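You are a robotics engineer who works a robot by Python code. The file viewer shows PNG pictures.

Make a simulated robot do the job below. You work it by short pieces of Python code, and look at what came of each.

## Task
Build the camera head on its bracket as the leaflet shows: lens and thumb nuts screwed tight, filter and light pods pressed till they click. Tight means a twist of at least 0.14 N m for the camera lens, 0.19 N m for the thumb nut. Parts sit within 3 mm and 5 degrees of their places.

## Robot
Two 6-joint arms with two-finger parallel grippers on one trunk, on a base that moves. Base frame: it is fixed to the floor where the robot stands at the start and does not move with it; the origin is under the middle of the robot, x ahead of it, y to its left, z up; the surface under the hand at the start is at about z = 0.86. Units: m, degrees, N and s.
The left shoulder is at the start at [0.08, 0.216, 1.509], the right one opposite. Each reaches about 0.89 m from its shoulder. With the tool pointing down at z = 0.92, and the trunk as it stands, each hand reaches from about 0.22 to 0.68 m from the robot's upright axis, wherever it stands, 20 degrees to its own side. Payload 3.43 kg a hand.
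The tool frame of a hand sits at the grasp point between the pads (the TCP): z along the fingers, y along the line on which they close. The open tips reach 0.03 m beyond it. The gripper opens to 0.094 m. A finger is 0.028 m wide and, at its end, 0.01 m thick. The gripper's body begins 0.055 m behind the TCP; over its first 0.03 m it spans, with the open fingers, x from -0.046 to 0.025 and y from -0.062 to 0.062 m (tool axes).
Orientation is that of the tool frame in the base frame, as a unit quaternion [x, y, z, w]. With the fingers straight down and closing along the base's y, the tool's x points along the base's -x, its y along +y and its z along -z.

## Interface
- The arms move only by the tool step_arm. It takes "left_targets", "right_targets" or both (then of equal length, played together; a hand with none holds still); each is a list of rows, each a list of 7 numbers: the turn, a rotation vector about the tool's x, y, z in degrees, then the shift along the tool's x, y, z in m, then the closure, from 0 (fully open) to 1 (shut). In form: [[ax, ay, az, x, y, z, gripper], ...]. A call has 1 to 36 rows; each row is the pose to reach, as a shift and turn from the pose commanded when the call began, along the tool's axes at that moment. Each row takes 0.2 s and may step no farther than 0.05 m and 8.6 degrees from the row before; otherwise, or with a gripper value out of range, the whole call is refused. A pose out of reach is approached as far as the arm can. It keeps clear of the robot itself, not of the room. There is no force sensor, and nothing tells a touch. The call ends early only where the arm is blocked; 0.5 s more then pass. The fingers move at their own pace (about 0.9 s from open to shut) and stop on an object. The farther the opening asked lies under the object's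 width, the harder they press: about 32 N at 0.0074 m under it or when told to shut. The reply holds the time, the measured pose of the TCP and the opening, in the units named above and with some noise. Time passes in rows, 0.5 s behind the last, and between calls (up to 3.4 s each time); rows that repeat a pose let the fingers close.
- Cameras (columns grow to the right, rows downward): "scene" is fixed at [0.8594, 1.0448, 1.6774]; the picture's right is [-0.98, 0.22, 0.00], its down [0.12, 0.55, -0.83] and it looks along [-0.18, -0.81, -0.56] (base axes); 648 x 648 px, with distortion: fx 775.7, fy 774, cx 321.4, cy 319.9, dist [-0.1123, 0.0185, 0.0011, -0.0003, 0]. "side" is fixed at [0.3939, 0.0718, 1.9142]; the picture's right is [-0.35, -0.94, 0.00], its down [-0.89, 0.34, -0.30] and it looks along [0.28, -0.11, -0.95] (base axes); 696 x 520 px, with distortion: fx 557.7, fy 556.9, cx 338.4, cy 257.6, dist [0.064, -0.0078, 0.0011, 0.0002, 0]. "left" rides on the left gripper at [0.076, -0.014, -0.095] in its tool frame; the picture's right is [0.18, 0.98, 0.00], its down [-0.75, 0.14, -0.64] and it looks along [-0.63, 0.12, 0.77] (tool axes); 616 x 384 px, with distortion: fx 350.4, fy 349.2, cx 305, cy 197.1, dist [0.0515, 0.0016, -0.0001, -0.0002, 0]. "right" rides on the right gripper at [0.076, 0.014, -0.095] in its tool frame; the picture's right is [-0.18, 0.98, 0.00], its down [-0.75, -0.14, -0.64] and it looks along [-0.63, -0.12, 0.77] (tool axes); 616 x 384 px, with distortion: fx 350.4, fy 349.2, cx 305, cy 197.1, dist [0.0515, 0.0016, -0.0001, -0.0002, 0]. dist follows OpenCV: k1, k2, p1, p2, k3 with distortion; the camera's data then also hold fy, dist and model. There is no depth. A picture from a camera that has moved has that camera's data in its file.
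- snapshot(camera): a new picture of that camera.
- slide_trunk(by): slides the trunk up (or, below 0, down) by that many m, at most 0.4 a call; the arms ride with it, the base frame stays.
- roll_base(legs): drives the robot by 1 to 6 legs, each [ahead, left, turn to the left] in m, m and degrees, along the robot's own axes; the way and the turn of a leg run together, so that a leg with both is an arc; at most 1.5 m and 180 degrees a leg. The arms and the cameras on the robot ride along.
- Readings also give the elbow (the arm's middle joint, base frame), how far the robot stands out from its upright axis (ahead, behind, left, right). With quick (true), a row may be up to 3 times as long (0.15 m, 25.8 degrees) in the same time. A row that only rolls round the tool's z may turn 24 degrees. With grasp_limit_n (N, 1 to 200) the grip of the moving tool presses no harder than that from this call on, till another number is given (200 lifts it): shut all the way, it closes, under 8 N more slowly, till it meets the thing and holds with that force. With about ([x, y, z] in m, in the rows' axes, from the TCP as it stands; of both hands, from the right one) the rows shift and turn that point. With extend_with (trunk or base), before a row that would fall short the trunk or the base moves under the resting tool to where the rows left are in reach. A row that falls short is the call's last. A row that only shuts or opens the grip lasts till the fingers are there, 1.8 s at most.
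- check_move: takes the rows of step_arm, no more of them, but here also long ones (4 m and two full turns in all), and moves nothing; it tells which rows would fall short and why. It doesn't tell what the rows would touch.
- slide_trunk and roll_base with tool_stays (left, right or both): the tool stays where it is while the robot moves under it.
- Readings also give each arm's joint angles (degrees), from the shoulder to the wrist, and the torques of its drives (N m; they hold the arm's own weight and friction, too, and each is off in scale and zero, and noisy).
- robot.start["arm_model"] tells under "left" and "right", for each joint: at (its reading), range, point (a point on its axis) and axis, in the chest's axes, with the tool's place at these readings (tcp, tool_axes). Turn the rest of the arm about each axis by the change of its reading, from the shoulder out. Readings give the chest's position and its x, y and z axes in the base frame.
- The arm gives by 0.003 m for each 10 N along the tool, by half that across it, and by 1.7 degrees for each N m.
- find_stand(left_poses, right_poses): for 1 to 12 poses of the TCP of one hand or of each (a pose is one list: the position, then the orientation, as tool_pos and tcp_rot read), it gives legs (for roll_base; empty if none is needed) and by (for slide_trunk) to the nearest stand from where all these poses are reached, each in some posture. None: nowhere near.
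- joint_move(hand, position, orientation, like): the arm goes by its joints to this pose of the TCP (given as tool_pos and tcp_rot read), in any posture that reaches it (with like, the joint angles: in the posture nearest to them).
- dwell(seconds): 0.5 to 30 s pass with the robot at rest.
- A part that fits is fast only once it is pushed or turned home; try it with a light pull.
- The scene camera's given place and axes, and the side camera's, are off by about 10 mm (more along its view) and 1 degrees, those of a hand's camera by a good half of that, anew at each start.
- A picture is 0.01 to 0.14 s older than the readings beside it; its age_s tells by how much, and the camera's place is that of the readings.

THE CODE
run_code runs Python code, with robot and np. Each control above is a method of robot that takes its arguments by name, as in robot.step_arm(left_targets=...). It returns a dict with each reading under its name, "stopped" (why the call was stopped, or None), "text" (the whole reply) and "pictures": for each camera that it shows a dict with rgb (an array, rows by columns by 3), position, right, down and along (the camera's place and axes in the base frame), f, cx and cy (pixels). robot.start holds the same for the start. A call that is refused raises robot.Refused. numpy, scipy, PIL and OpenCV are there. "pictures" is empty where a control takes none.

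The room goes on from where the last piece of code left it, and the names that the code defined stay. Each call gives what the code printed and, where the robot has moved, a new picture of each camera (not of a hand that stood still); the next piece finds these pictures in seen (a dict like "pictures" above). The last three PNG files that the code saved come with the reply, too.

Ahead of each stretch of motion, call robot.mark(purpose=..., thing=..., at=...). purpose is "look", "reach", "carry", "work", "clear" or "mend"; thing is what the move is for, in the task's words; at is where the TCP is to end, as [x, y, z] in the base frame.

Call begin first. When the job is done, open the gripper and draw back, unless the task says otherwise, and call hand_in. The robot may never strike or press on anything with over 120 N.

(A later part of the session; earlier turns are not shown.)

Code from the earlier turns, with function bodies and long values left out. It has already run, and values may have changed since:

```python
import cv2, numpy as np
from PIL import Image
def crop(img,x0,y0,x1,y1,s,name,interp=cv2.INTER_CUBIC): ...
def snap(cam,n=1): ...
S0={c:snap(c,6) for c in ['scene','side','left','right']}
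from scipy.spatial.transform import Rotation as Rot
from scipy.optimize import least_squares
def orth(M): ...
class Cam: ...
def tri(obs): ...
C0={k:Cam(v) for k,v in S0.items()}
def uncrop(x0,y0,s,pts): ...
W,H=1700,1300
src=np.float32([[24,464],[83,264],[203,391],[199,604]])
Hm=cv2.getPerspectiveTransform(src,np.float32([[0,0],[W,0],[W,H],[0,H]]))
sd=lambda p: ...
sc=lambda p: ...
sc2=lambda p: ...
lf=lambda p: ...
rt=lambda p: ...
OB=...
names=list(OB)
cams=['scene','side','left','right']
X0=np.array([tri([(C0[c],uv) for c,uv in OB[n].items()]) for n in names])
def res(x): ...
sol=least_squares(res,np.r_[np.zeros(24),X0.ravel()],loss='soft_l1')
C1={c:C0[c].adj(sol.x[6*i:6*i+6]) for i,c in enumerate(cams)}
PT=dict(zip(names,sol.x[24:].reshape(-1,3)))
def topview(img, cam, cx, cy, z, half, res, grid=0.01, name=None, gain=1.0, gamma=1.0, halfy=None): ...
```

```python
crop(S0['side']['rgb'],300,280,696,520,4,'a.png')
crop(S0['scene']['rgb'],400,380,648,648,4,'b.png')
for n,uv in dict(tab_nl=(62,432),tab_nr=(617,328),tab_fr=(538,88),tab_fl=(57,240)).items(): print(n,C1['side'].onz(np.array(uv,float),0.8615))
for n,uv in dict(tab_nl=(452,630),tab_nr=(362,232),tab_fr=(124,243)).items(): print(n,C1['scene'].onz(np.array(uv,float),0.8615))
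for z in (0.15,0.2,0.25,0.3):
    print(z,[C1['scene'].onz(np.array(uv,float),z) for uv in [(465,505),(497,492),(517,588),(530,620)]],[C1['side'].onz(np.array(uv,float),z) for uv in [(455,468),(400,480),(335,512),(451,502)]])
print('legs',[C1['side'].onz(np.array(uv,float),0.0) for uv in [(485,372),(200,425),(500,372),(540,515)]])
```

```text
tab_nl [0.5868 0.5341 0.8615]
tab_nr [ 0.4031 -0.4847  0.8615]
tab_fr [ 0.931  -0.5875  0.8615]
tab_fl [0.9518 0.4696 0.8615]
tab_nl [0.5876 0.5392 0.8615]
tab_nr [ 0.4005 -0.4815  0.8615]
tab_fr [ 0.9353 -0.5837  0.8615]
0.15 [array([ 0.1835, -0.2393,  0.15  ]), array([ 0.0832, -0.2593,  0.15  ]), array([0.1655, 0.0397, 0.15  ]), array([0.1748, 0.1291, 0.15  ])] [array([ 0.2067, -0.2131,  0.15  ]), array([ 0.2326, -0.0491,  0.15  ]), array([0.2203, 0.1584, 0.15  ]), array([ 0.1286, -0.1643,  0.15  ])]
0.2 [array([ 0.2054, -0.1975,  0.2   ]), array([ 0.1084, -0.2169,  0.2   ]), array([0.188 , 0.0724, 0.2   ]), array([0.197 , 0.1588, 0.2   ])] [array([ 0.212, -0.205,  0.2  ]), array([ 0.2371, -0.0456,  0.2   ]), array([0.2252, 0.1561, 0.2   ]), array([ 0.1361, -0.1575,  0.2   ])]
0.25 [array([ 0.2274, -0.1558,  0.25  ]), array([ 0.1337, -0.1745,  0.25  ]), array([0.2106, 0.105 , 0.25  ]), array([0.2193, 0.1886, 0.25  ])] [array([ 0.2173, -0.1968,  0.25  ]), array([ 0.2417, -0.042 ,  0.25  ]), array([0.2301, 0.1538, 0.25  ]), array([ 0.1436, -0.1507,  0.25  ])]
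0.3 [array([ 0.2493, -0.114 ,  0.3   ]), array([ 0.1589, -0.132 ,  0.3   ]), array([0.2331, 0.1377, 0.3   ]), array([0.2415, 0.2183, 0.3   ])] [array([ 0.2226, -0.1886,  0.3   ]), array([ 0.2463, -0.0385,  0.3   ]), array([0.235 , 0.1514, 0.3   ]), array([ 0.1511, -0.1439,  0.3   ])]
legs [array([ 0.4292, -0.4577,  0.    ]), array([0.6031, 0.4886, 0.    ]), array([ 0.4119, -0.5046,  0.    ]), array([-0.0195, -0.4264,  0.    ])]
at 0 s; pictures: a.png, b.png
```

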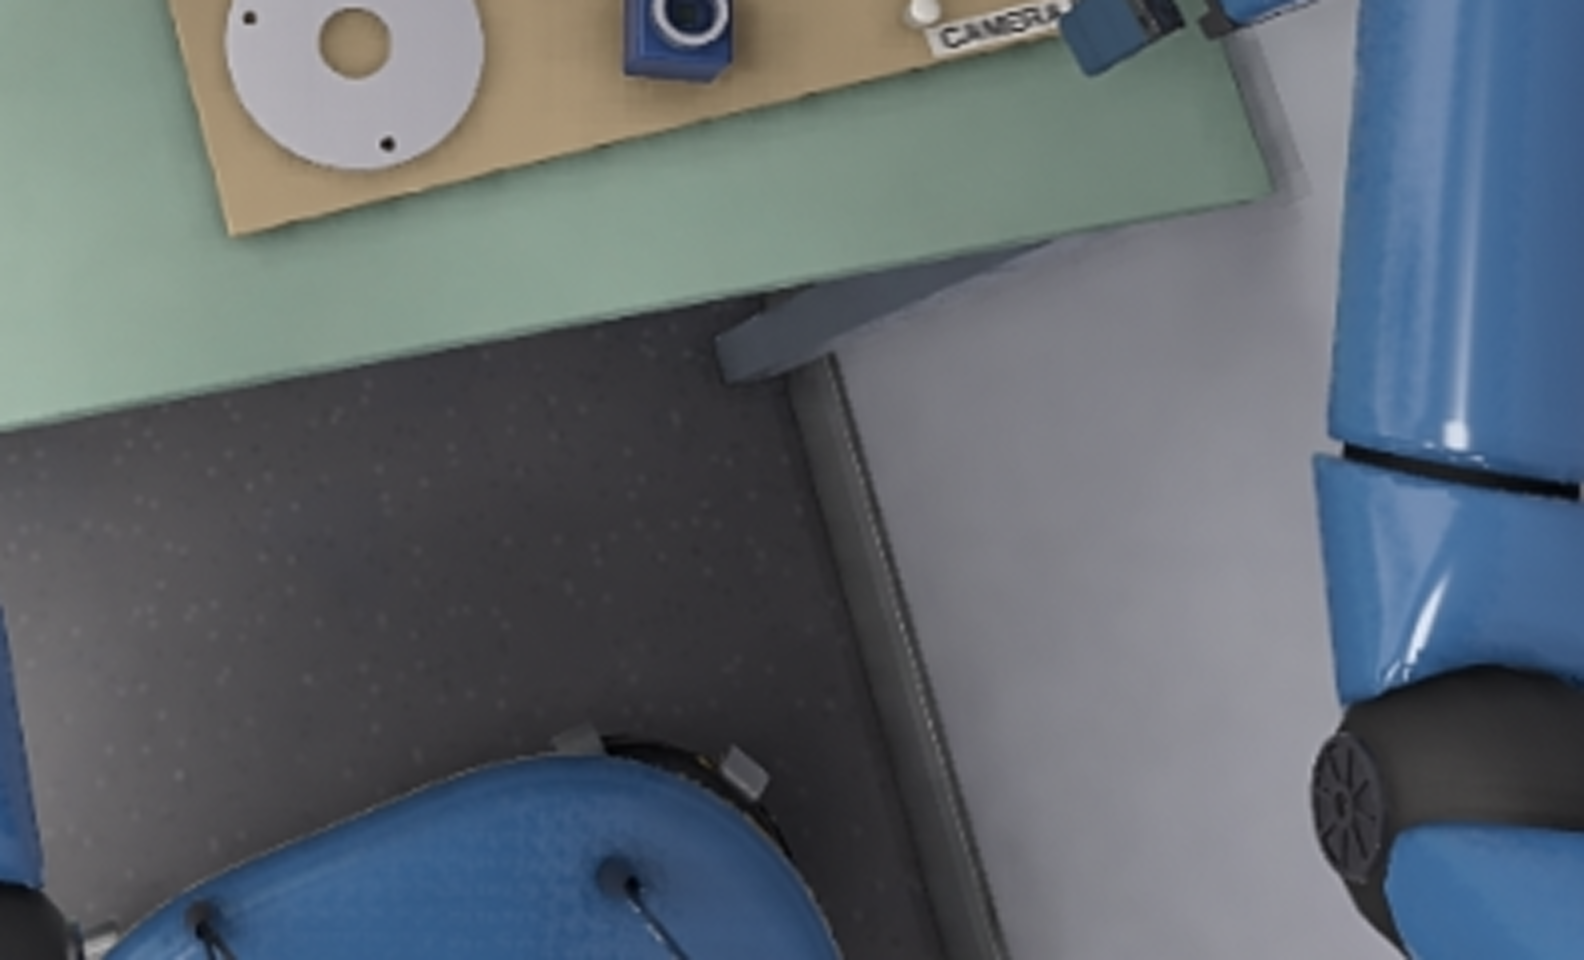

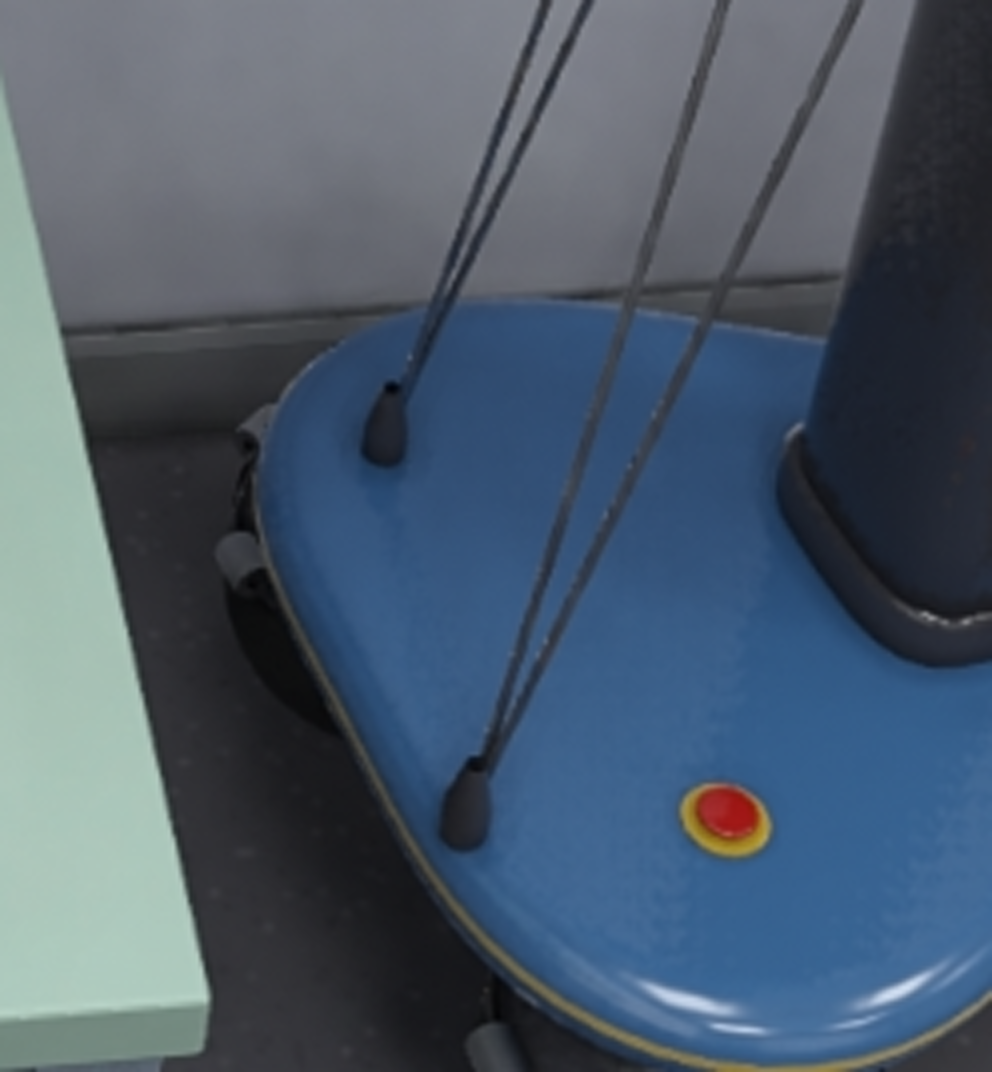

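```python
AM=robot.start['arm_model']
def fk(hand,q,full=False):
    m=AM[hand]; R=np.eye(3); t=np.zeros(3); pts=[]
    for i in range(7):
        p=np.array(m['point'][i]); a=np.array(m['axis'][i]); pts.append(R@p+t)
        if np.linalg.norm(a)<0.5: continue
        Ri=Rot.from_rotvec(a/np.linalg.norm(a)*np.radians(q[i]-m['at'][i])).as_matrix()
        t=R@(p-Ri@p)+t; R=R@Ri
    P=R@np.array(m['tcp'])+t; Rt=R@orth(np.array(m['tool_axes']).T)
    return (P,Rt,pts) if full else (P,Rt)
JI=[0,1,3,4,5,6]
def ik(hand,P,Rt,q0=None):
    m=AM[hand]; q0=np.array(m['at'] if q0 is None else q0,float)
    def f(x):
        q=q0.copy(); q[JI]=x; p,R=fk(hand,q)
        return np.r_[(p-P)*1000,Rot.from_matrix(R.T@Rt).as_rotvec()*300]
    s=least_squares(f,q0[JI],method='lm'); q=q0.copy(); q[JI]=s.x
    return q,np.linalg.norm(s.fun)
def Rz(a): return Rot.from_euler('z',a,degrees=True).as_matrix()
RD=np.diag([-1.,1,-1])
def Rdown(yaw): return Rz(yaw)@RD
def tochest(stand,P,R):
    x,y,h,zc=stand; Q=Rz(h); return Q.T@(np.array(P)-[x,y,zc]),Q.T@R
tp={'r3':[0.907,-0.317,0.90],'r3up':[0.907,-0.317,0.96],'w3':[0.832,-0.466,0.90],'w3up':[0.832,-0.466,0.96],'n3':[0.728,-0.479,0.9],'w1':[0.538,-0.368,0.9],'cam':[0.57,-0.252,0.92],'camup':[0.57,-0.252,1.04],'plate':[0.59,-0.107,0.9],'plateup':[0.59,-0.107,1.05],
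'A':[0.749,0.223,0.93],'Aup':[0.749,0.223,1.07],'B':[0.665,0.1875,0.93],'Bup':[0.665,0.1875,1.07],'Cup':[0.676,0.277,1.07]}
for stand in [(0.28,0.12,-10,1.509),(0.30,0.12,0,1.45),(0.28,0.12,0,1.42),(0.28,0.10,10,1.42),(0.28,0.12,0,1.38),(0.25,0.05,15,1.40)]:
    print(stand)
    for n,p in tp.items():
        q,e=ik('right',*tochest(stand,p,Rdown(0)))
        print('   ',n,np.round(q,0),round(e,1),'elbow z',round(fk('right',q,True)[2][3][2]+stand[3],3))
```

```text
(0.28, 0.12, -10, 1.509)
    r3 [ 10.  50.   0.  12.   0. -58. -20.] 51.2 elbow z 1.307
    r3up [ 10.  55.   0.  12.   0. -65. -20.] 23.8 elbow z 1.331
    w3 [ 25.  50.   0.  12.   0. -58. -35.] 52.8 elbow z 1.307
    w3up [ 25.  55.   0.  12.   0. -65. -35.] 25.5 elbow z 1.332
    n3 [ 33.  48.   0.  12.  -0. -60. -43.] 0.2 elbow z 1.294
    w1 [ 40.  -2.   0.  92.  -0. -89. -50.] 0.0 elbow z 1.146
    cam [ 20. -11.   0. 103.   0. -93. -30.] 0.0 elbow z 1.146
    camup [  20.   -8.    0.  123.    0. -115.  -30.] 0.0 elbow z 1.145
    plate [-10. -13.   0. 102.   0. -89.  -0.] 0.0 elbow z 1.148
    plateup [ -10.  -11.    0.  127.    0. -117.   -0.] 0.0 elbow z 1.146
    A [-48.  34.   0.  45.   0. -79.  38.] 0.0 elbow z 1.231
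    Aup [ -48.   32.    0.   74.    0. -106.   38.] 0.0 elbow z 1.222
    B [-50.  16.   0.  74.   0. -90.  40.] 0.0 elbow z 1.171
    Bup [ -50.   18.    0.   96.    0. -115.   40.] 0.0 elbow z 1.176
    Cup [ -57.   29.    0.   79.    0. -108.   47.] 0.0 elbow z 1.211
(0.3, 0.12, 0, 1.45)
    r3 [ 23.  41.   0.  37.   0. -79. -23.] 0.0 elbow z 1.203
    r3up [ 23.  38.   0.  54.   0. -92. -23.] 0.0 elbow z 1.188
    w3 [ 39.  47.   0.  26.  -0. -73. -39.] 0.0 elbow z 1.231
    w3up [ 39.  41.   0.  49.  -0. -90. -39.] 0.0 elbow z 1.203
    n3 [ 48.  28.   0.  62.  -0. -89. -48.] 0.0 elbow z 1.146
    w1 [  60.   -6.    0.  107.   -0. -100.  -60.] 0.0 elbow z 1.086
    cam [  39.  -17.    0.  120.   -0. -102.  -39.] 0.0 elbow z 1.093
    camup [  39.  -11.    0.  137.   -0. -126.  -39.] 0.0 elbow z 1.087
    plate [  3. -23.   0. 120.   0. -97.  -3.] 0.0 elbow z 1.103
    plateup [   3.  -16.    0.  143.    0. -127.   -3.] 0.0 elbow z 1.092
    A [-41.  22.   0.  76.   0. -98.  41.] 0.0 elbow z 1.127
    Aup [ -41.   27.    0.   94.    0. -121.   41.] 0.0 elbow z 1.143
    B [ -45.    8.    0.   96.    0. -104.   45.] 0.0 elbow z 1.096
    Bup [ -45.   15.    0.  113.    0. -128.   45.] 0.0 elbow z 1.109
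    Cup [ -52.   25.    0.   97.    0. -122.   52.] 0.0 elbow z 1.138
(0.28, 0.12, 0, 1.42)
    r3 [ 22.  45.   0.  36.   0. -81. -22.] 0.0 elbow z 1.19
    r3up [ 22.  42.   0.  52.   0. -95. -22.] 0.0 elbow z 1.177
    w3 [ 38.  49.   0.  28.  -0. -77. -38.] 0.0 elbow z 1.213
    w3up [ 38.  45.   0.  48.  -0. -92. -38.] 0.0 elbow z 1.189
    n3 [ 46.  30.   0.  63.  -0. -93. -46.] 0.0 elbow z 1.124
    w1 [  57.   -4.    0.  110.   -0. -105.  -57.] 0.0 elbow z 1.056
    cam [  37.  -14.    0.  122.   -0. -108.  -37.] 0.0 elbow z 1.059
    camup [  37.   -5.    0.  138.   -0. -133.  -37.] 0.0 elbow z 1.056
    plate [   3.  -20.    0.  123.    0. -104.   -3.] 0.0 elbow z 1.066
    plateup [   3.   -9.    0.  144.    0. -135.   -3.] 0.0 elbow z 1.056
    A [ -39.   25.    0.   77.    0. -102.   39.] 0.0 elbow z 1.106
    Aup [ -39.   31.    0.   93.    0. -124.   39.] 0.0 elbow z 1.129
    B [ -43.   11.    0.   98.    0. -108.   43.] 0.0 elbow z 1.071
    Bup [ -43.   19.    0.  112.    0. -132.   43.] 0.0 elbow z 1.091
    Cup [ -50.   29.    0.   96.    0. -125.   50.] 0.0 elbow z 1.121
(0.28, 0.1, 10, 1.42)
    r3 [ 33.  35.   0.  54.   0. -89. -23.] 0.0 elbow z 1.145
    r3up [  33.   35.    0.   66.    0. -100.  -23.] 0.0 elbow z 1.144
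    w3 [ 50.  39.   0.  48.  -0. -87. -40.] 0.0 elbow z 1.161
    w3up [ 50.  38.   0.  61.  -0. -98. -40.] 0.0 elbow z 1.156
    n3 [ 59.  25.   0.  72.  -0. -96. -49.] 0.0 elbow z 1.107
    w1 [  72.   -8.    0.  113.   -0. -105.  -62.] 0.0 elbow z 1.056
    cam [  51.  -19.    0.  126.   -0. -107.  -41.] 0.0 elbow z 1.065
    camup [  51.  -10.    0.  143.   -0. -133.  -41.] 0.0 elbow z 1.057
    plate [  13.  -26.    0.  127.    0. -102.   -3.] 0.0 elbow z 1.078
    plateup [  13.  -15.    0.  149.    0. -134.   -3.] 0.0 elbow z 1.061
    A [ -32.   20.    0.   84.    0. -104.   42.] 0.0 elbow z 1.093
    Aup [ -32.   27.    0.   99.    0. -126.   42.] 0.0 elbow z 1.116
    B [ -37.    7.    0.  102.    0. -109.   47.] 0.0 elbow z 1.065
    Bup [ -37.   16.    0.  117.    0. -134.   47.] 0.0 elbow z 1.083
    Cup [ -43.   26.    0.  101.    0. -127.   53.] 0.0 elbow z 1.112
(0.28, 0.12, 0, 1.38)
    r3 [ 22.  43.   0.  48.   0. -91. -22.] 0.0 elbow z 1.139
    r3up [  22.   42.    0.   59.    0. -102.  -22.] 0.0 elbow z 1.138
    w3 [ 38.  45.   0.  43.  -0. -88. -38.] 0.0 elbow z 1.152
    w3up [  38.   45.    0.   55.   -0. -100.  -38.] 0.0 elbow z 1.149
    n3 [  46.   30.    0.   70.   -0. -100.  -46.] 0.0 elbow z 1.085
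    w1 [  57.   -3.    0.  116.   -0. -113.  -57.] 0.0 elbow z 1.016
    cam [  37.  -12.    0.  128.   -0. -116.  -37.] 0.0 elbow z 1.018
    camup [  37.    0.    0.  142.   -0. -142.  -37.] 0.0 elbow z 1.018
    plate [   3.  -18.    0.  130.    0. -111.   -3.] 0.0 elbow z 1.025
    plateup [   3.   -3.    0.  148.    0. -145.   -3.] 0.0 elbow z 1.016
    A [ -39.   26.    0.   83.    0. -108.   39.] 0.0 elbow z 1.069
    Aup [ -39.   34.    0.   95.    0. -130.   39.] 0.0 elbow z 1.101
    B [ -43.   12.    0.  103.    0. -115.   43.] 0.0 elbow z 1.034
    Bup [ 137. -128.    0.  115.    0.   13. -137.] 0.0 elbow z 1.576
    Cup [ -50.   32.    0.   99.    0. -131.   50.] 0.0 elbow z 1.094
(0.25, 0.05, 15, 1.4)
    r3 [ 34.  34.   0.  59.   0. -94. -19.] 0.0 elbow z 1.122
    r3up [  34.   35.    0.   69.    0. -104.  -19.] 0.0 elbow z 1.124
    w3 [ 51.  35.   0.  58.  -0. -93. -36.] 0.0 elbow z 1.124
    w3up [  51.   35.    0.   68.   -0. -104.  -36.] 0.0 elbow z 1.126
    n3 [  60.   21.    0.   80.   -0. -102.  -45.] 0.0 elbow z 1.077
    w1 [  71.  -11.    0.  120.   -0. -109.  -56.] 0.0 elbow z 1.038
    cam [  46.  -20.    0.  131.   -0. -111.  -31.] 0.0 elbow z 1.047
    camup [  46.   -9.    0.  147.   -0. -137.  -31.] 0.0 elbow z 1.037
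    plate [   7.  -23.    0.  129.    0. -106.    8.] 0.0 elbow z 1.052
    plateup [   7.  -10.    0.  149.    0. -140.    8.] 0.0 elbow z 1.037
    A [ -30.   27.    0.   77.    0. -104.   45.] 0.0 elbow z 1.094
    Aup [ -30.   34.    0.   91.    0. -125.   45.] 0.0 elbow z 1.121
    B [ -34.   13.    0.   97.    0. -111.   49.] 0.0 elbow z 1.056
    Bup [ -34.   23.    0.  111.    0. -134.   49.] 0.0 elbow z 1.081
    Cup [ -40.   33.    0.   93.    0. -126.   55.] 0.0 elbow z 1.117
at 0 s; pictures: none, as the robot has not moved
```

```python
# planar closed form
m=AM['right']; p=np.array(m['point']); L1=np.linalg.norm(p[3]-p[1]); L2=np.linalg.norm(p[5]-p[3])
def elev(v): return np.degrees(np.arctan2(v[2],np.hypot(v[0],v[1])))
o1=elev(p[3]-p[1])-m['at'][1]; o2=elev(p[5]-p[3])-m['at'][1]-m['at'][3]
print(L1,L2,o1,o2)
def planar(d,dz):
    r=np.hypot(d,dz); c=(r*r-L1*L1-L2*L2)/(2*L1*L2); b=np.arccos(np.clip(c,-1,1))
    a1=np.arctan2(dz,d)-np.arctan2(L2*np.sin(b),L1+L2*np.cos(b))
    j2=np.degrees(a1)-o1; j4=np.degrees(a1+b)-o2-j2
    return j2,j4,np.degrees(b)
tp={'r3':[0.907,-0.317,0.90],'w3':[0.832,-0.466,0.90],'w1':[0.538,-0.368,0.9],'cam':[0.57,-0.252,0.93],'camup':[0.59,-0.24,0.975],'plate':[0.60,-0.107,0.93],
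'A':[0.749,0.223,0.93],'C':[0.676,0.277,0.93],'Bup':[0.665,0.1875,1.055]}
best=[]
for sx in np.arange(0.28,0.44,0.01):
  for sy in np.arange(-0.26,-0.08,0.01):
    for zc in np.arange(1.42,1.51,0.0088):
        mg=[]
        for n,P_ in tp.items():
            j2,j4,b=planar(np.hypot(P_[0]-sx,P_[1]-sy),P_[2]+0.205-zc)
            mg+=[(b-10)/3,115-(j2+j4),(147-j4)/2]
        best.append((min(mg),sx,sy,zc))
best.sort(reverse=True)
for b in best[:10]: print(np.round(b,3))
qd=[0,1,0,0]
print(robot.find_stand(right_poses=[list(v)+qd for v in tp.values()])['text'])
print([C1['scene'].onz(np.array(uv,float),0.27) for uv in [(596,505),(630,545),(600,485)]])
```

```text
0.3642805786752843 0.319677055792248 -84.14558806581257 -96.63116079553627
[ 4.46   0.39  -0.2    1.508]
[ 4.221  0.41  -0.21   1.508]
[ 4.07   0.43  -0.22   1.508]
[ 3.993  0.4   -0.2    1.508]
[ 3.815  0.42  -0.22   1.508]
[ 3.802  0.39  -0.19   1.508]
[ 3.793  0.42  -0.21   1.508]
[ 3.727  0.39  -0.21   1.499]
[ 3.633  0.4   -0.21   1.508]
[ 3.554  0.41  -0.2    1.508]
legs: None
by: None
[array([-0.0705, -0.0506,  0.27  ]), array([-0.0834,  0.0827,  0.27  ]), array([-0.1145, -0.1075,  0.27  ])]
at 0 s; pictures: scene, side
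```

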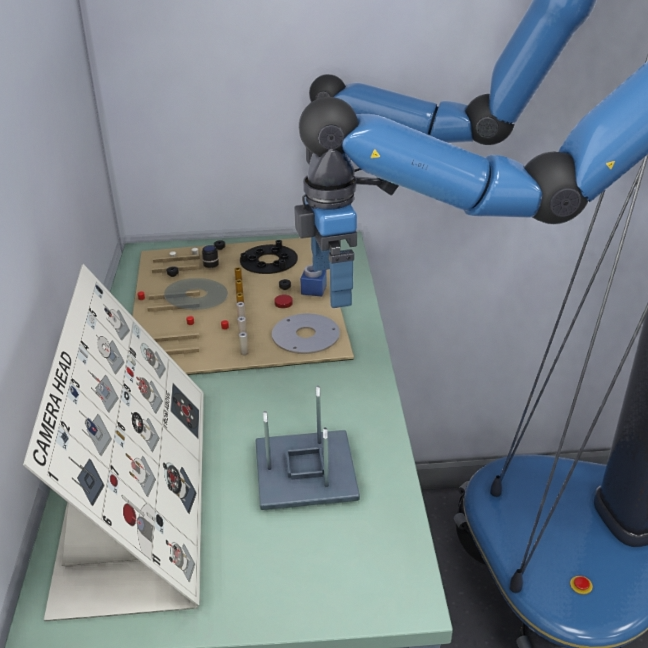

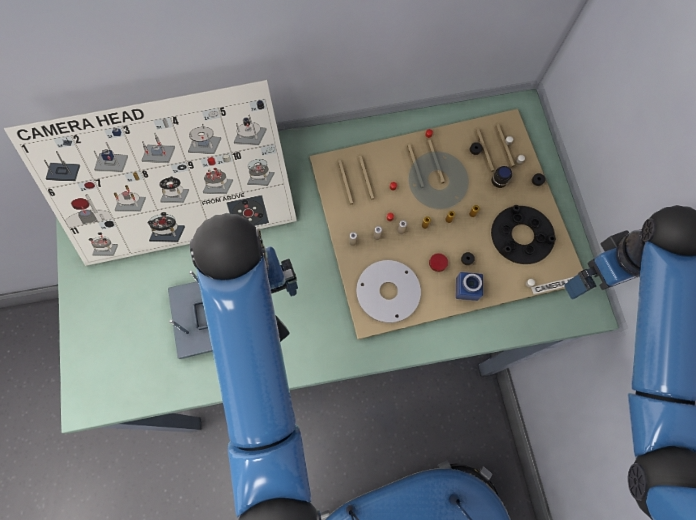

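```python
def pose_of(r,h): return np.array(r[h+'_tool_pos'],float),Rot.from_quat(r[h+'_tcp_rot']).as_matrix()
CMD={'left':(np.array([0.6265,0.1212,1.136]),Rdown(0)),'right':(np.array([0.4883,-0.4373,1.0005]),Rdown(0))}
def rel(c,P,R,g):
    return list(np.degrees(Rot.from_matrix(c[1].T@R).as_rotvec()))+list(c[1].T@(np.array(P)-c[0]))+[float(g)]
def stand_for(S,h):
    o=Rz(h)@np.array([0.0796,-0.2155,0]); return (S[0]-o[0],S[1]-o[1],h,0.0)
for h in (-5,5,15):
    st=stand_for((0.39,-0.20),h); print('stand',np.round(st,3))
    for seq in [[([0.57,-0.252,0.97],-25),([0.57,-0.252,0.925],-25)],[([0.538,-0.368,0.95],0),([0.538,-0.368,0.9],0)],[([0.907,-0.317,0.94],0),([0.907,-0.317,0.9],0)],[([0.832,-0.466,0.94],0),([0.832,-0.466,0.9],0)],[([0.65,-0.1,0.95],0),([0.749,0.223,0.93],0),([0.676,0.277,0.93],0)]]:
        rows=[rel(CMD['right'],*tochest(st,P_,Rdown(y)),0) for P_,y in seq]
        try: print('  ',seq[-1],robot.check_move(right_targets=rows)['text'].replace('\n',' | '))
        except Exception as e: print('  ',e)
```

```text
stand [ 0.329  0.022 -5.     0.   ]
   ([0.57, -0.252, 0.925], -25) every row is in reach
   ([0.538, -0.368, 0.9], 0) right hand would fall short: row 1, 2 (row 1: the arm would meet the robot's body; short by 0.043 m and 1.0 degrees; no clear posture reaches the last pose from here; it does with the base 0.0 m ahead and 0.1 to the left; it does with the tool turned by [-1.0, 15.0, 0.0] degrees about the base axes; with extend_with the robot looks for a place from which the rows are in reach)
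   ([0.907, -0.317, 0.9], 0) every row is in reach
   ([0.832, -0.466, 0.9], 0) every row is in reach
   ([0.676, 0.277, 0.93], 0) right hand would fall short: row 2, 3 (row 2: the arm would meet the other arm; short by 0.029 m and 0.0 degrees; no clear posture reaches the last pose from here; it does with the base 0.0 m ahead and 0.2 to the left; with extend_with the robot looks for a place from which the rows are in reach)
stand [0.292 0.008 5.    0.   ]
   ([0.57, -0.252, 0.925], -25) right hand would fall short: row 1, 2 (row 1: the arm would meet the robot's body; short by 0.026 m and 3.0 degrees; no clear posture reaches the last pose from here; it does with the base -0.071 m ahead and 0.071 to the left; it does with the tool turned by [-13.0, 8.0, 0.0] degrees about the base axes; with extend_with the robot looks for a place from which the rows are in reach)
   ([0.538, -0.368, 0.9], 0) right hand would fall short: row 1, 2 (row 1: the arm would meet the robot's body; short by 0.059 m and 1.0 degrees; no clear posture reaches the last pose from here; it does with the base 0.0 m ahead and 0.1 to the left; it does with the tool turned by [11.0, 10.0, 0.0] degrees about the base axes; with extend_with the robot looks for a place from which the rows are in reach)
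   ([0.907, -0.317, 0.9], 0) every row is in reach
   ([0.832, -0.466, 0.9], 0) every row is in reach
   ([0.676, 0.277, 0.93], 0) right hand would fall short: row 3 (row 3: the arm would meet the other arm; short by 0.054 m and 0.0 degrees; no clear posture reaches the last pose from here; it does with the base 0.071 m ahead and 0.071 to the left; it does with the tool turned by [10.0, -11.0, 0.0] degrees about the base axes; with extend_with the robot looks for a place from which the rows are in reach)
stand [ 0.257 -0.012 15.     0.   ]
   ([0.57, -0.252, 0.925], -25) right hand would fall short: row 1, 2 (row 1: the arm would meet the robot's body; short by 0.055 m and 8.0 degrees; no clear posture reaches the last pose from here; it does with the base -0.071 m ahead and 0.071 to the left; it does with the tool turned by [-11.0, 10.0, 0.0] degrees about the base axes; with extend_with the robot looks for a place from which the rows are in reach)
   ([0.538, -0.368, 0.9], 0) right hand would fall short: row 1, 2 (row 1: the arm would meet the robot's body; short by 0.078 m and 4.0 degrees; no clear posture reaches the last pose from here; it does with the base 0.071 m ahead and 0.071 to the left; it does with the tool turned by [13.0, 7.0, 0.0] degrees about the base axes; with extend_with the robot looks for a place from which the rows are in reach)
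   ([0.907, -0.317, 0.9], 0) every row is in reach
   ([0.832, -0.466, 0.9], 0) every row is in reach
   ([0.676, 0.277, 0.93], 0) every row is in reach
at 0 s; pictures: scene, side
```

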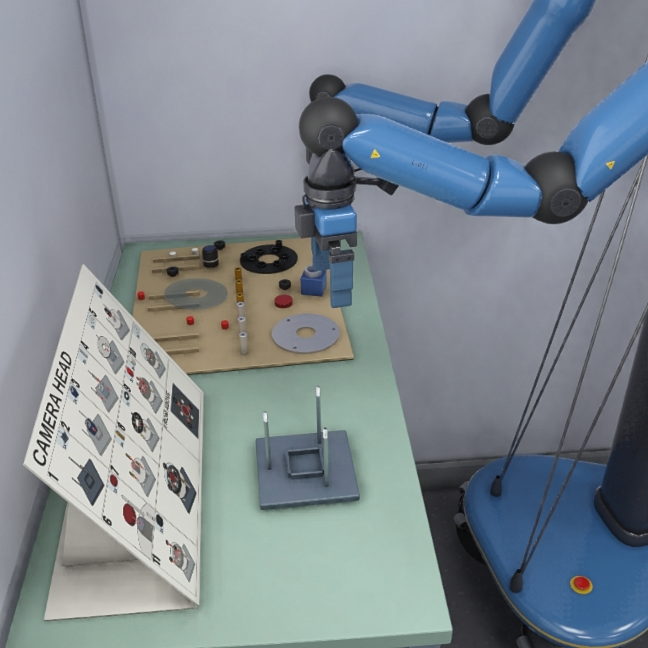

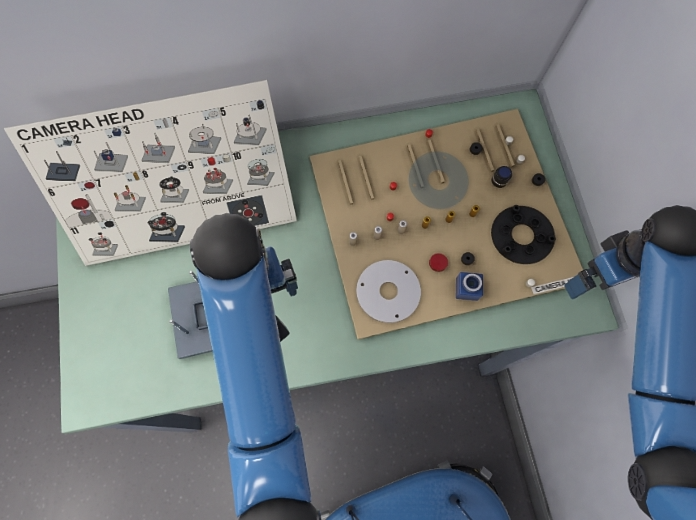

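```python
sh=np.array([0.08,-0.216])
def ok(h,P_,R_):
    t=robot.check_move(**{h+'_targets':[rel(CMD[h],P_,R_,0)]})['text']; return t.startswith('every'),t
for z in (0.90,0.97):
  for a in (20,0,-15,-30,-45,-60):
    lo,hi=0.12,0.34
    for i in range(5):
        d=(lo+hi)/2; P_=[*(sh+d*np.array([np.cos(np.radians(a)),np.sin(np.radians(a))])),z]
        o,t=ok('right',P_,Rdown(a))
        if o: hi=d
        else: lo=d; why=t[40:95]
    print(z,a,round(hi,3),why)
for z in (0.90,0.93,1.0,1.055,1.07):
    s=''
    for d in np.arange(0.30,0.66,0.02):
        o,t=ok('right',[sh[0]+d,sh[1],z],Rdown(0)); s+=' %.2f%s'%(d,'+' if o else '-')
    print(z,s)
```

```text
Traceback (most recent call last):
  File "code11", line 13, in <module>
    print(z,a,round(hi,3),why)
                          ^^^
NameError: name 'why' is not defined
at 0 s; pictures: scene, side
```

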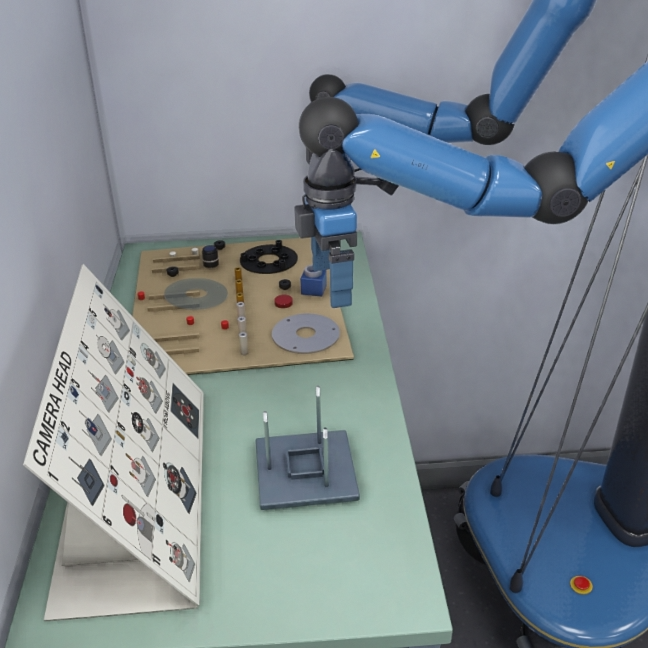

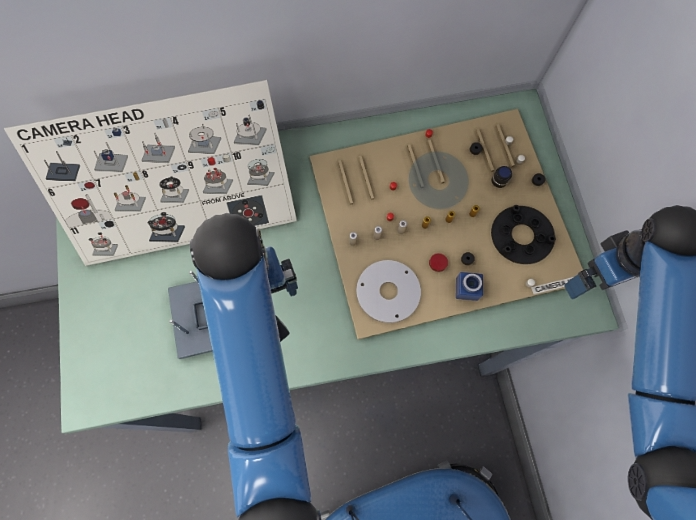

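```python
for z in (0.90,0.97):
  for a in (20,0,-15,-30,-45,-60):
    lo,hi=0.12,0.34; why=''
    for i in range(5):
        d=(lo+hi)/2; P_=[*(sh+d*np.array([np.cos(np.radians(a)),np.sin(np.radians(a))])),z]
        o,t=ok('right',P_,Rdown(a))
        if o: hi=d
        else: lo=d; why=t[35:95]
    print(z,a,round(hi,3),why)
for z in (0.90,0.93,1.0,1.055,1.07):
    s=''
    for d in np.arange(0.30,0.66,0.02):
        o,t=ok('right',[sh[0]+d,sh[1],z],Rdown(0)); s+=' %.2f%s'%(d,'+' if o else '-')
    print(z,s)
```

```text
0.9 20 0.127 
0.9 0 0.127 
0.9 -15 0.154 (row 1: the arm would meet the robot's body; short by 0.047 
0.9 -30 0.244 (row 1: the arm would meet the robot's body; short by 0.003 
0.9 -45 0.264 (row 1: the arm would meet the robot's body; short by 0.009 
0.9 -60 0.278 (row 1: the arm would meet the robot's body; short by 0.004 
0.97 20 0.127 
0.97 0 0.127 
0.97 -15 0.161 (row 1: the arm would meet the robot's body; short by 0.032 
0.97 -30 0.244 (row 1: the arm would meet the robot's body; short by 0.006 
0.97 -45 0.264 (row 1: the arm would meet the robot's body; short by 0.01 m
0.97 -60 0.278 (row 1: the arm would meet the robot's body; short by 0.006 
0.9  0.30+ 0.32+ 0.34+ 0.36+ 0.38+ 0.40+ 0.42+ 0.44+ 0.46+ 0.48+ 0.50+ 0.52+ 0.54+ 0.56- 0.58- 0.60- 0.62- 0.64-
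0.93  0.30+ 0.32+ 0.34+ 0.36+ 0.38+ 0.40+ 0.42+ 0.44+ 0.46+ 0.48+ 0.50+ 0.52+ 0.54+ 0.56+ 0.58- 0.60- 0.62- 0.64-
1.0  0.30+ 0.32+ 0.34+ 0.36+ 0.38+ 0.40+ 0.42+ 0.44+ 0.46+ 0.48+ 0.50+ 0.52+ 0.54+ 0.56+ 0.58+ 0.60+ 0.62- 0.64-
1.055  0.30- 0.32- 0.34- 0.36- 0.38+ 0.40+ 0.42+ 0.44+ 0.46+ 0.48+ 0.50+ 0.52+ 0.54+ 0.56+ 0.58+ 0.60+ 0.62+ 0.64-
1.07  0.30- 0.32- 0.34- 0.36- 0.38- 0.40- 0.42- 0.44+ 0.46+ 0.48+ 0.50+ 0.52+ 0.54+ 0.56+ 0.58+ 0.60+ 0.62+ 0.64+
at 0 s; pictures: scene, side
```

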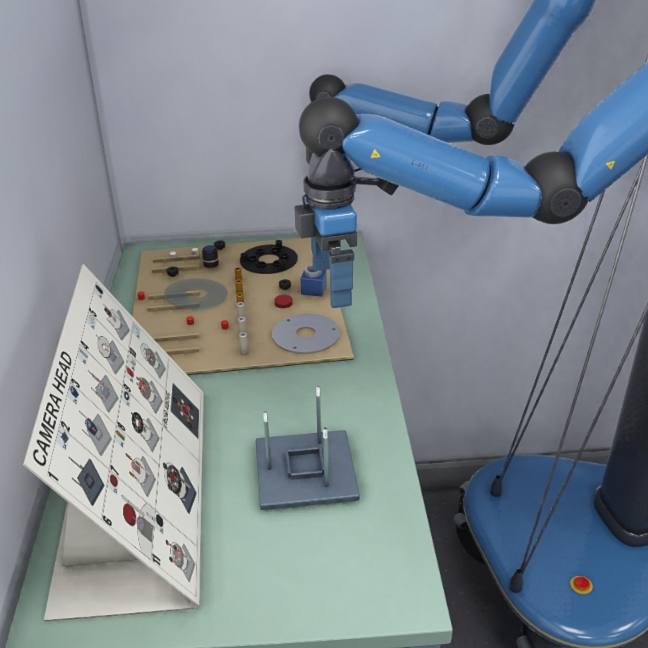

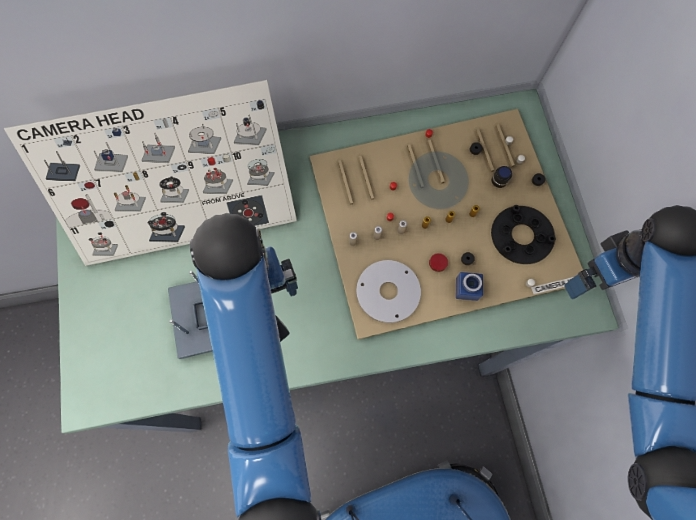

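```python
ps=[robot.snapshot(camera='right')['pictures']['right'] for i in range(8)]
print(np.array([np.r_[p['position'],p['right'],p['along']] for p in ps]))
print(np.std([p['rgb'].astype(float) for p in ps],axis=0).mean())
# hand camera nominal mounts
def mount(h):
    s=1 if h=='left' else -1
    return orth(np.array([[0.1835*s,0.983,0],[-0.7539,0.1408*s,-0.6417],[-0.6308,0.1177*s,0.767]]).T),np.array([0.076,-0.014*s,-0.095])
st1=(0.265,0.066,0,0)
az=np.radians(100); el=np.radians(7)
al=np.array([-np.cos(az)*np.cos(el),-np.sin(az)*np.cos(el),-np.sin(el)])
dn=np.array([0,0,1.])-al*al[2]; dn/=np.linalg.norm(dn); ri=np.cross(dn,al)
Rc=np.array([ri,dn,al]).T; Rm,tm=mount('left'); RL=Rc@Rm.T
PL=np.array([0.697+0.31*np.cos(az),0.229+0.31*np.sin(az),1.03])-RL@tm
print(PL,RL)
PL0,RL0=tochest(st1,PL,RL)
from scipy.spatial.transform import Slerp
q=np.array(AM['left']['at'])
sl=Slerp([0,1],Rot.from_matrix([Rdown(0),RL0]))
for s in np.linspace(0,1,11):
    P_=CMD['left'][0]*(1-s)+PL0*s
    q,e=ik('left',P_-[0,0,1.5086],sl(s).as_matrix(),q); print(np.round(P_,3),np.round(q),round(e,2),np.round(fk('left',q,True)[2][3]+[0,0,1.5086],3))
```

```text
[[ 0.4114 -0.4229  1.096   0.1831  0.9831 -0.0004  0.6309 -0.1179 -0.7668]
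 [ 0.4114 -0.4229  1.096   0.1831  0.9831 -0.0004  0.6309 -0.1179 -0.7668]
 [ 0.4114 -0.4229  1.096   0.1831  0.9831 -0.0004  0.6309 -0.1179 -0.7668]
 [ 0.4114 -0.4229  1.096   0.1831  0.9831 -0.0004  0.6309 -0.1179 -0.7668]
 [ 0.4114 -0.4229  1.096   0.1831  0.9831 -0.0004  0.6309 -0.1179 -0.7668]
 [ 0.4114 -0.4229  1.096   0.1831  0.9831 -0.0004  0.6309 -0.1179 -0.7668]
 [ 0.4114 -0.4229  1.096   0.1831  0.9831 -0.0004  0.6309 -0.1179 -0.7668]
 [ 0.4114 -0.4229  1.096   0.1831  0.9831 -0.0004  0.6309 -0.1179 -0.7668]]
5.203988193534642
[0.6641 0.4148 1.0134] [[ 0.056   0.9914  0.1187]
 [ 0.7389  0.0387 -0.6727]
 [-0.6714  0.1254 -0.7304]]
[0.626 0.121 1.136] [ -10.   38.    0.   77.   -0. -114.   10.] 0.0 [0.326 0.173 1.244]
[0.604 0.144 1.124] [  -7.   30.    0.   87.    3. -113.   -1.] 0.0 [0.294 0.19  1.215]
[0.581 0.167 1.111] [  -3.   24.    0.   95.    7. -111.  -11.] 0.0 [0.261 0.206 1.193]
[0.558 0.189 1.099] [   1.   18.    0.  101.   11. -109.  -23.] 0.0 [0.229 0.219 1.176]
[0.536 0.212 1.087] [   7.   13.    0.  104.   17. -107.  -35.] 0.0 [0.199 0.23  1.165]
[0.513 0.235 1.075] [  13.    9.    0.  106.   23. -106.  -48.] 0.0 [0.174 0.237 1.157]
[0.49  0.258 1.062] [  19.    7.    0.  107.   28. -106.  -62.] 0.0 [0.154 0.241 1.153]
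[0.467 0.28  1.05 ] [  25.    5.    0.  105.   34. -107.  -76.] 0.0 [0.142 0.245 1.151]
[0.445 0.303 1.038] [  32.    5.    0.  102.   38. -110.  -91.] 0.0 [0.136 0.25  1.151]
[0.422 0.326 1.026] [  37.    5.    0.   97.   40. -114. -105.] 0.0 [0.136 0.259 1.151]
[0.399 0.349 1.013] [  43.    7.    0.   91.   41. -118. -120.] 0.0 [0.139 0.27  1.154]
at 0 s; pictures: none, as the robot has not moved
```

```python
def obs_pose(azd,eld,zc,dist):
    az=np.radians(azd); el=np.radians(eld)
    al=np.array([-np.cos(az)*np.cos(el),-np.sin(az)*np.cos(el),-np.sin(el)])
    dn=np.array([0,0,1.])-al*al[2]; dn/=np.linalg.norm(dn); ri=np.cross(dn,al)
    Rc=np.array([ri,dn,al]).T; Rm,tm=mount('left'); RL=Rc@Rm.T
    return np.array([0.697+dist*np.cos(az),0.229+dist*np.sin(az),zc])-RL@tm,RL
for a in [(100,7,1.03,0.31),(105,7,1.02,0.31),(110,7,1.02,0.31),(110,5,1.01,0.31),(115,7,1.02,0.31),(105,12,1.03,0.31)]:
    PL,RL=obs_pose(*a); PL0,RL0=tochest(st1,PL,RL)
    q,e=ik('left',PL0-[0,0,1.5086],RL0,[43,7,0,91,41,-118,-120]); print(a,PL,np.round(q),round(e,2),ok('left',PL0,RL0)[1][:100])
def draw(img,cam,curves,x0,y0,x1,y1,s,name=None,gamma=1.0,gain=1.0):
    x0,y0,x1,y1=[int(v) for v in (x0,y0,x1,y1)]
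    x0=max(x0,0);y0=max(y0,0)
    c=cv2.resize(img[y0:y1,x0:x1].astype(np.float32),None,fx=s,fy=s,interpolation=cv2.INTER_CUBIC)
    c=np.clip(255*(np.clip(c,0,255)/255)**gamma*gain,0,255).astype(np.uint8).copy()
    for cv in curves:
        col=(255,0,0)
        if isinstance(cv,tuple): cv,col=cv
        uv=(cam.proj(np.array(cv))-[x0,y0]+0.5)*s-0.5
        if uv.ndim==1: cv2.drawMarker(c,tuple(np.round(uv).astype(int).tolist()),col,cv2.MARKER_CROSS,9,1)
        else: cv2.polylines(c,[np.round(uv*16).astype(np.int32)],False,col,1,cv2.LINE_AA,4)
    if name: Image.fromarray(c).save(name)
    return c
def circ(c,r,R=np.eye(3),n=48):
    a=np.linspace(0,2*np.pi,n+1); return np.array(c)+r*(np.c_[np.cos(a),np.sin(a),0*a]@R.T)
def sq(c,w,yaw): return np.array(c)+np.array([[1,1,0],[1,-1,0],[-1,-1,0],[-1,1,0],[1,1,0]])*w/2@Rz(yaw).T
def around(img,cam,P_,half,s,curves=[],**k):
    u,v=cam.proj(np.array(P_)); return draw(img,cam,curves,u-half,v-half,u+half,v+half,s,**k)
def hcat(ims,name):
    H=max(i.shape[0] for i in ims); o=np.hstack([np.pad(i,((0,H-i.shape[0]),(0,4),(0,0))) for i in ims]); Image.fromarray(o).save(name)
c=PT['cam']; cv_=[sq([c[0],c[1],0.8675],0.044,-26),sq([c[0],c[1],0.9075],0.044,-26),circ(c,0.017)]
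hcat([around(S0[k]['f32'],C1[k],c-[0,0,0.02],24,12,cv_) for k in ('side','scene')],'a.png')
```

```text
(100, 7, 1.03, 0.31) [0.6641 0.4148 1.0134] [  43.    7.    0.   91.   41. -118. -120.] 0.0 left hand would fall short: row 1 (row 1: joint 5 at its end (1 is at the shoulder); short by 0.02 m
(105, 7, 1.02, 0.31) [0.648  0.4112 1.0034] [  45.    3.    0.   94.   41. -115. -118.] 0.0 every row is in reach
(110, 7, 1.02, 0.31) [0.6323 0.4062 1.0034] [  47.   -1.    0.   99.   42. -114. -115.] 0.0 every row is in reach
(110, 5, 1.01, 0.31) [0.6325 0.4058 0.9976] [  48.   -1.    0.   97.   43. -114. -116.] 0.0 every row is in reach
(115, 7, 1.02, 0.31) [0.6171 0.3999 1.0034] [  49.   -5.    0.  103.   42. -112. -113.] 0.0 every row is in reach
(105, 12, 1.03, 0.31) [0.6475 0.413  1.0029] [  43.    2.    0.   97.   37. -115. -117.] 0.0 every row is in reach
at 0 s; pictures: scene, side, a.png
```

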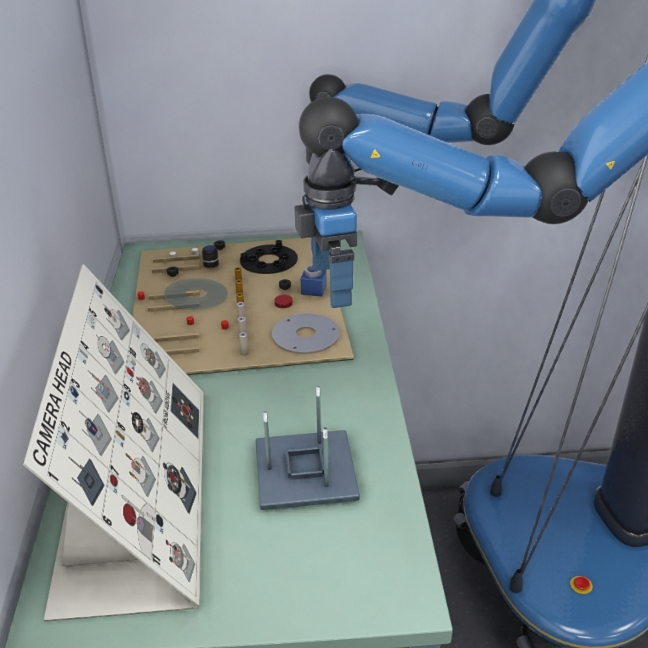

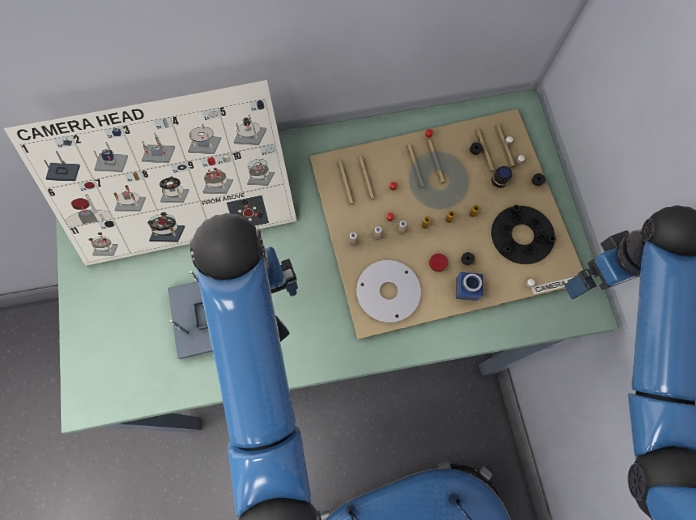

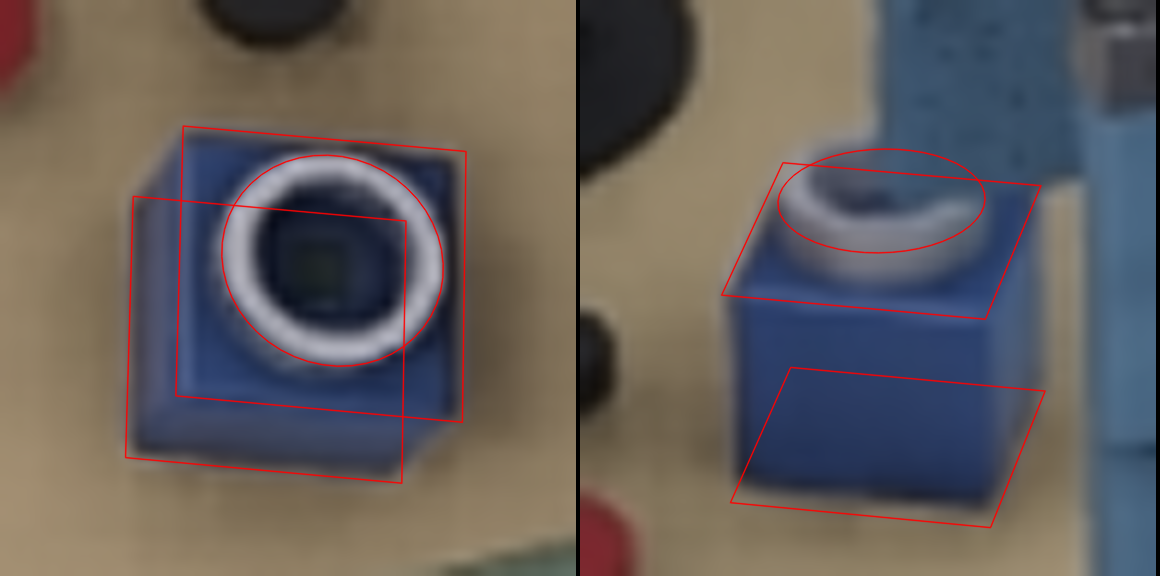

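```python
GRIP={'left':0.0,'right':0.0}
LOG=[]
def cl(w): return float(np.clip(1-w/0.094,0,1))
def path(c0,wps,v=0.04,w=7.5,blend=0.025,n=None,ease=True,wz=16):
    # c0=(P,R); wps=[(P,R),...] -> list of (P,R), with rounded corners
    pts=[c0]+[(np.array(P,float),R) for P,R in wps]
    dense=[]
    def mix(a,b,s):
        return (a[0]*(1-s)+b[0]*s, a[1]@Rot.from_rotvec(s*Rot.from_matrix(a[1].T@b[1]).as_rotvec()).as_matrix())
    cur=pts[0]
    for i in range(1,len(pts)):
        if i<len(pts)-1 and blend>0:
            la=np.linalg.norm(pts[i][0]-pts[i-1][0])+1e-9; lb=np.linalg.norm(pts[i+1][0]-pts[i][0])+1e-9
            a=mix(pts[i],pts[i-1],min(0.45,blend/la)); b=mix(pts[i],pts[i+1],min(0.45,blend/lb))
            dense+=[mix(cur,a,s) for s in np.linspace(0,1,30,endpoint=False)]
            dense+=[mix(mix(a,pts[i],s),mix(pts[i],b,s),s) for s in np.linspace(0,1,20,endpoint=False)]
            cur=b
        else:
            dense+=[mix(cur,pts[i],s) for s in np.linspace(0,1,30,endpoint=False)]; cur=pts[i]
    dense.append(pts[-1])
    cost=[0]
    for a,b in zip(dense[:-1],dense[1:]):
        cost.append(cost[-1]+max(np.linalg.norm(a[0]-b[0])/v,np.degrees(Rot.from_matrix(a[1].T@b[1]).magnitude())/w,1e-9))
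    cost=np.array(cost); T=cost[-1]
    def prof(n):
        k=np.arange(n)+0.5; sp=np.minimum(1,np.minimum(k/1.6,(n-k)/2.2)) if ease else np.ones(n); return sp
    if n is None:
        n=1
        while prof(n).sum()<T-1e-6: n+=1
    sp=prof(n); ss=np.cumsum(sp)/sp.sum()*T; out=[]
    for s in ss:
        i=min(np.searchsorted(cost,s,side='right')-1,len(dense)-2); out.append(mix(dense[i],dense[i+1],min(1,(s-cost[i])/(cost[i+1]-cost[i]))))
    out[-1]=pts[-1]
    return out
def report(r,hands=('right',)):
    for h in hands:
        P_,R_=pose_of(r,h); c=CMD[h]
        print(h,'t',r['time_s'],'P',P_,'meas-cmd mm',np.round((P_-c[0])*1000,1),'deg',np.round(np.degrees(Rot.from_matrix(R_@c[1].T).as_rotvec()),2),'open',r[h+'_opening'],'q',r[h+'_joint angles'],'tq',r[h+'_joint torques'],'zc',r['chest position'][2],'STOPPED '+str(r['stopped']) if r['stopped'] else '')
def play(poses,grips=None,quiet=False,check=False,**kw):
    # poses: {hand:[(P,R)..]}
    global last
    n=len(next(iter(poses.values()))); args={}
    for h,ps in poses.items():
        g=GRIP[h] if grips is None or h not in grips else grips[h]
        g=[g]*n if np.isscalar(g) else g
        args[h+'_targets']=[rel(CMD[h],P_,R_,gi) for (P_,R_),gi in zip(ps,g)]
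    if check: return robot.check_move(**args)['text']
    r=robot.step_arm(**args,**kw); last=r
    for h,ps in poses.items():
        CMD[h]=ps[-1]; GRIP[h]=args[h+'_targets'][-1][6]
    LOG.append(({h:CMD[h] for h in CMD},{k:v for k,v in r.items() if k!='pictures'},{k:{a:b for a,b in v.items() if a!='rgb'} for k,v in r['pictures'].items()}))
    if not quiet or r['stopped']: report(r,poses.keys())
    if r['stopped'] or 'short' in r['text']: print(r['text']); raise RuntimeError('stopped')
    return r
def go(wps,g=None,hand='right',v=0.04,w=7.5,blend=0.025,ease=True,gfrom=0,**kw):
    ps=path(CMD[hand],wps,v,w,blend,ease=ease)
    gs=None if g is None else {hand:[GRIP[hand] if i<gfrom else g for i in range(len(ps))]}
    return play({hand:ps},gs,**kw)
PL,RL=obs_pose(110,7,1.015,0.31); PL0,RL0=tochest(st1,PL,RL)
pl=path(CMD['left'],[(PL0,RL0)]); n=len(pl)
pr=path(CMD['right'],[([0.5698,-0.2523,0.985],Rdown(-26))],n=n)
print(n,play({'left':pl,'right':pr},check=True))
robot.mark(purpose='reach',thing='camera body',at=[0.5698,-0.2523,0.985])
r=play({'left':pl,'right':pr},{'right':cl(0.07)})
print(r['pictures'].keys())
```

```text
14 every row is in reach
left t 3.3 P [0.3678 0.3391 0.9994] meas-cmd mm [ 0.5 -1.1  1. ] deg [-0.03  0.17  0.01] open 0.0939 q [46.8, -1.1, 0.0, 98.4, 41.6, -113.6, -115.6] tq [0.78, 10.39, -0.96, 5.57, 0.6, 0.02, -0.07] zc 1.5086 
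right t 3.3 P [ 0.5698 -0.2528  0.9836] meas-cmd mm [ 0.  -0.5 -1.4] deg [-0.2   0.16  0.35] open 0.0698 q [4.2, 22.4, 0.0, 74.6, -0.2, -97.2, 21.5] tq [-0.26, 15.8, -0.03, 7.51, 0.11, 0.01, -0.07] zc 1.5086 
dict_keys([])
at 3 s; pictures: scene, right, left, side
```

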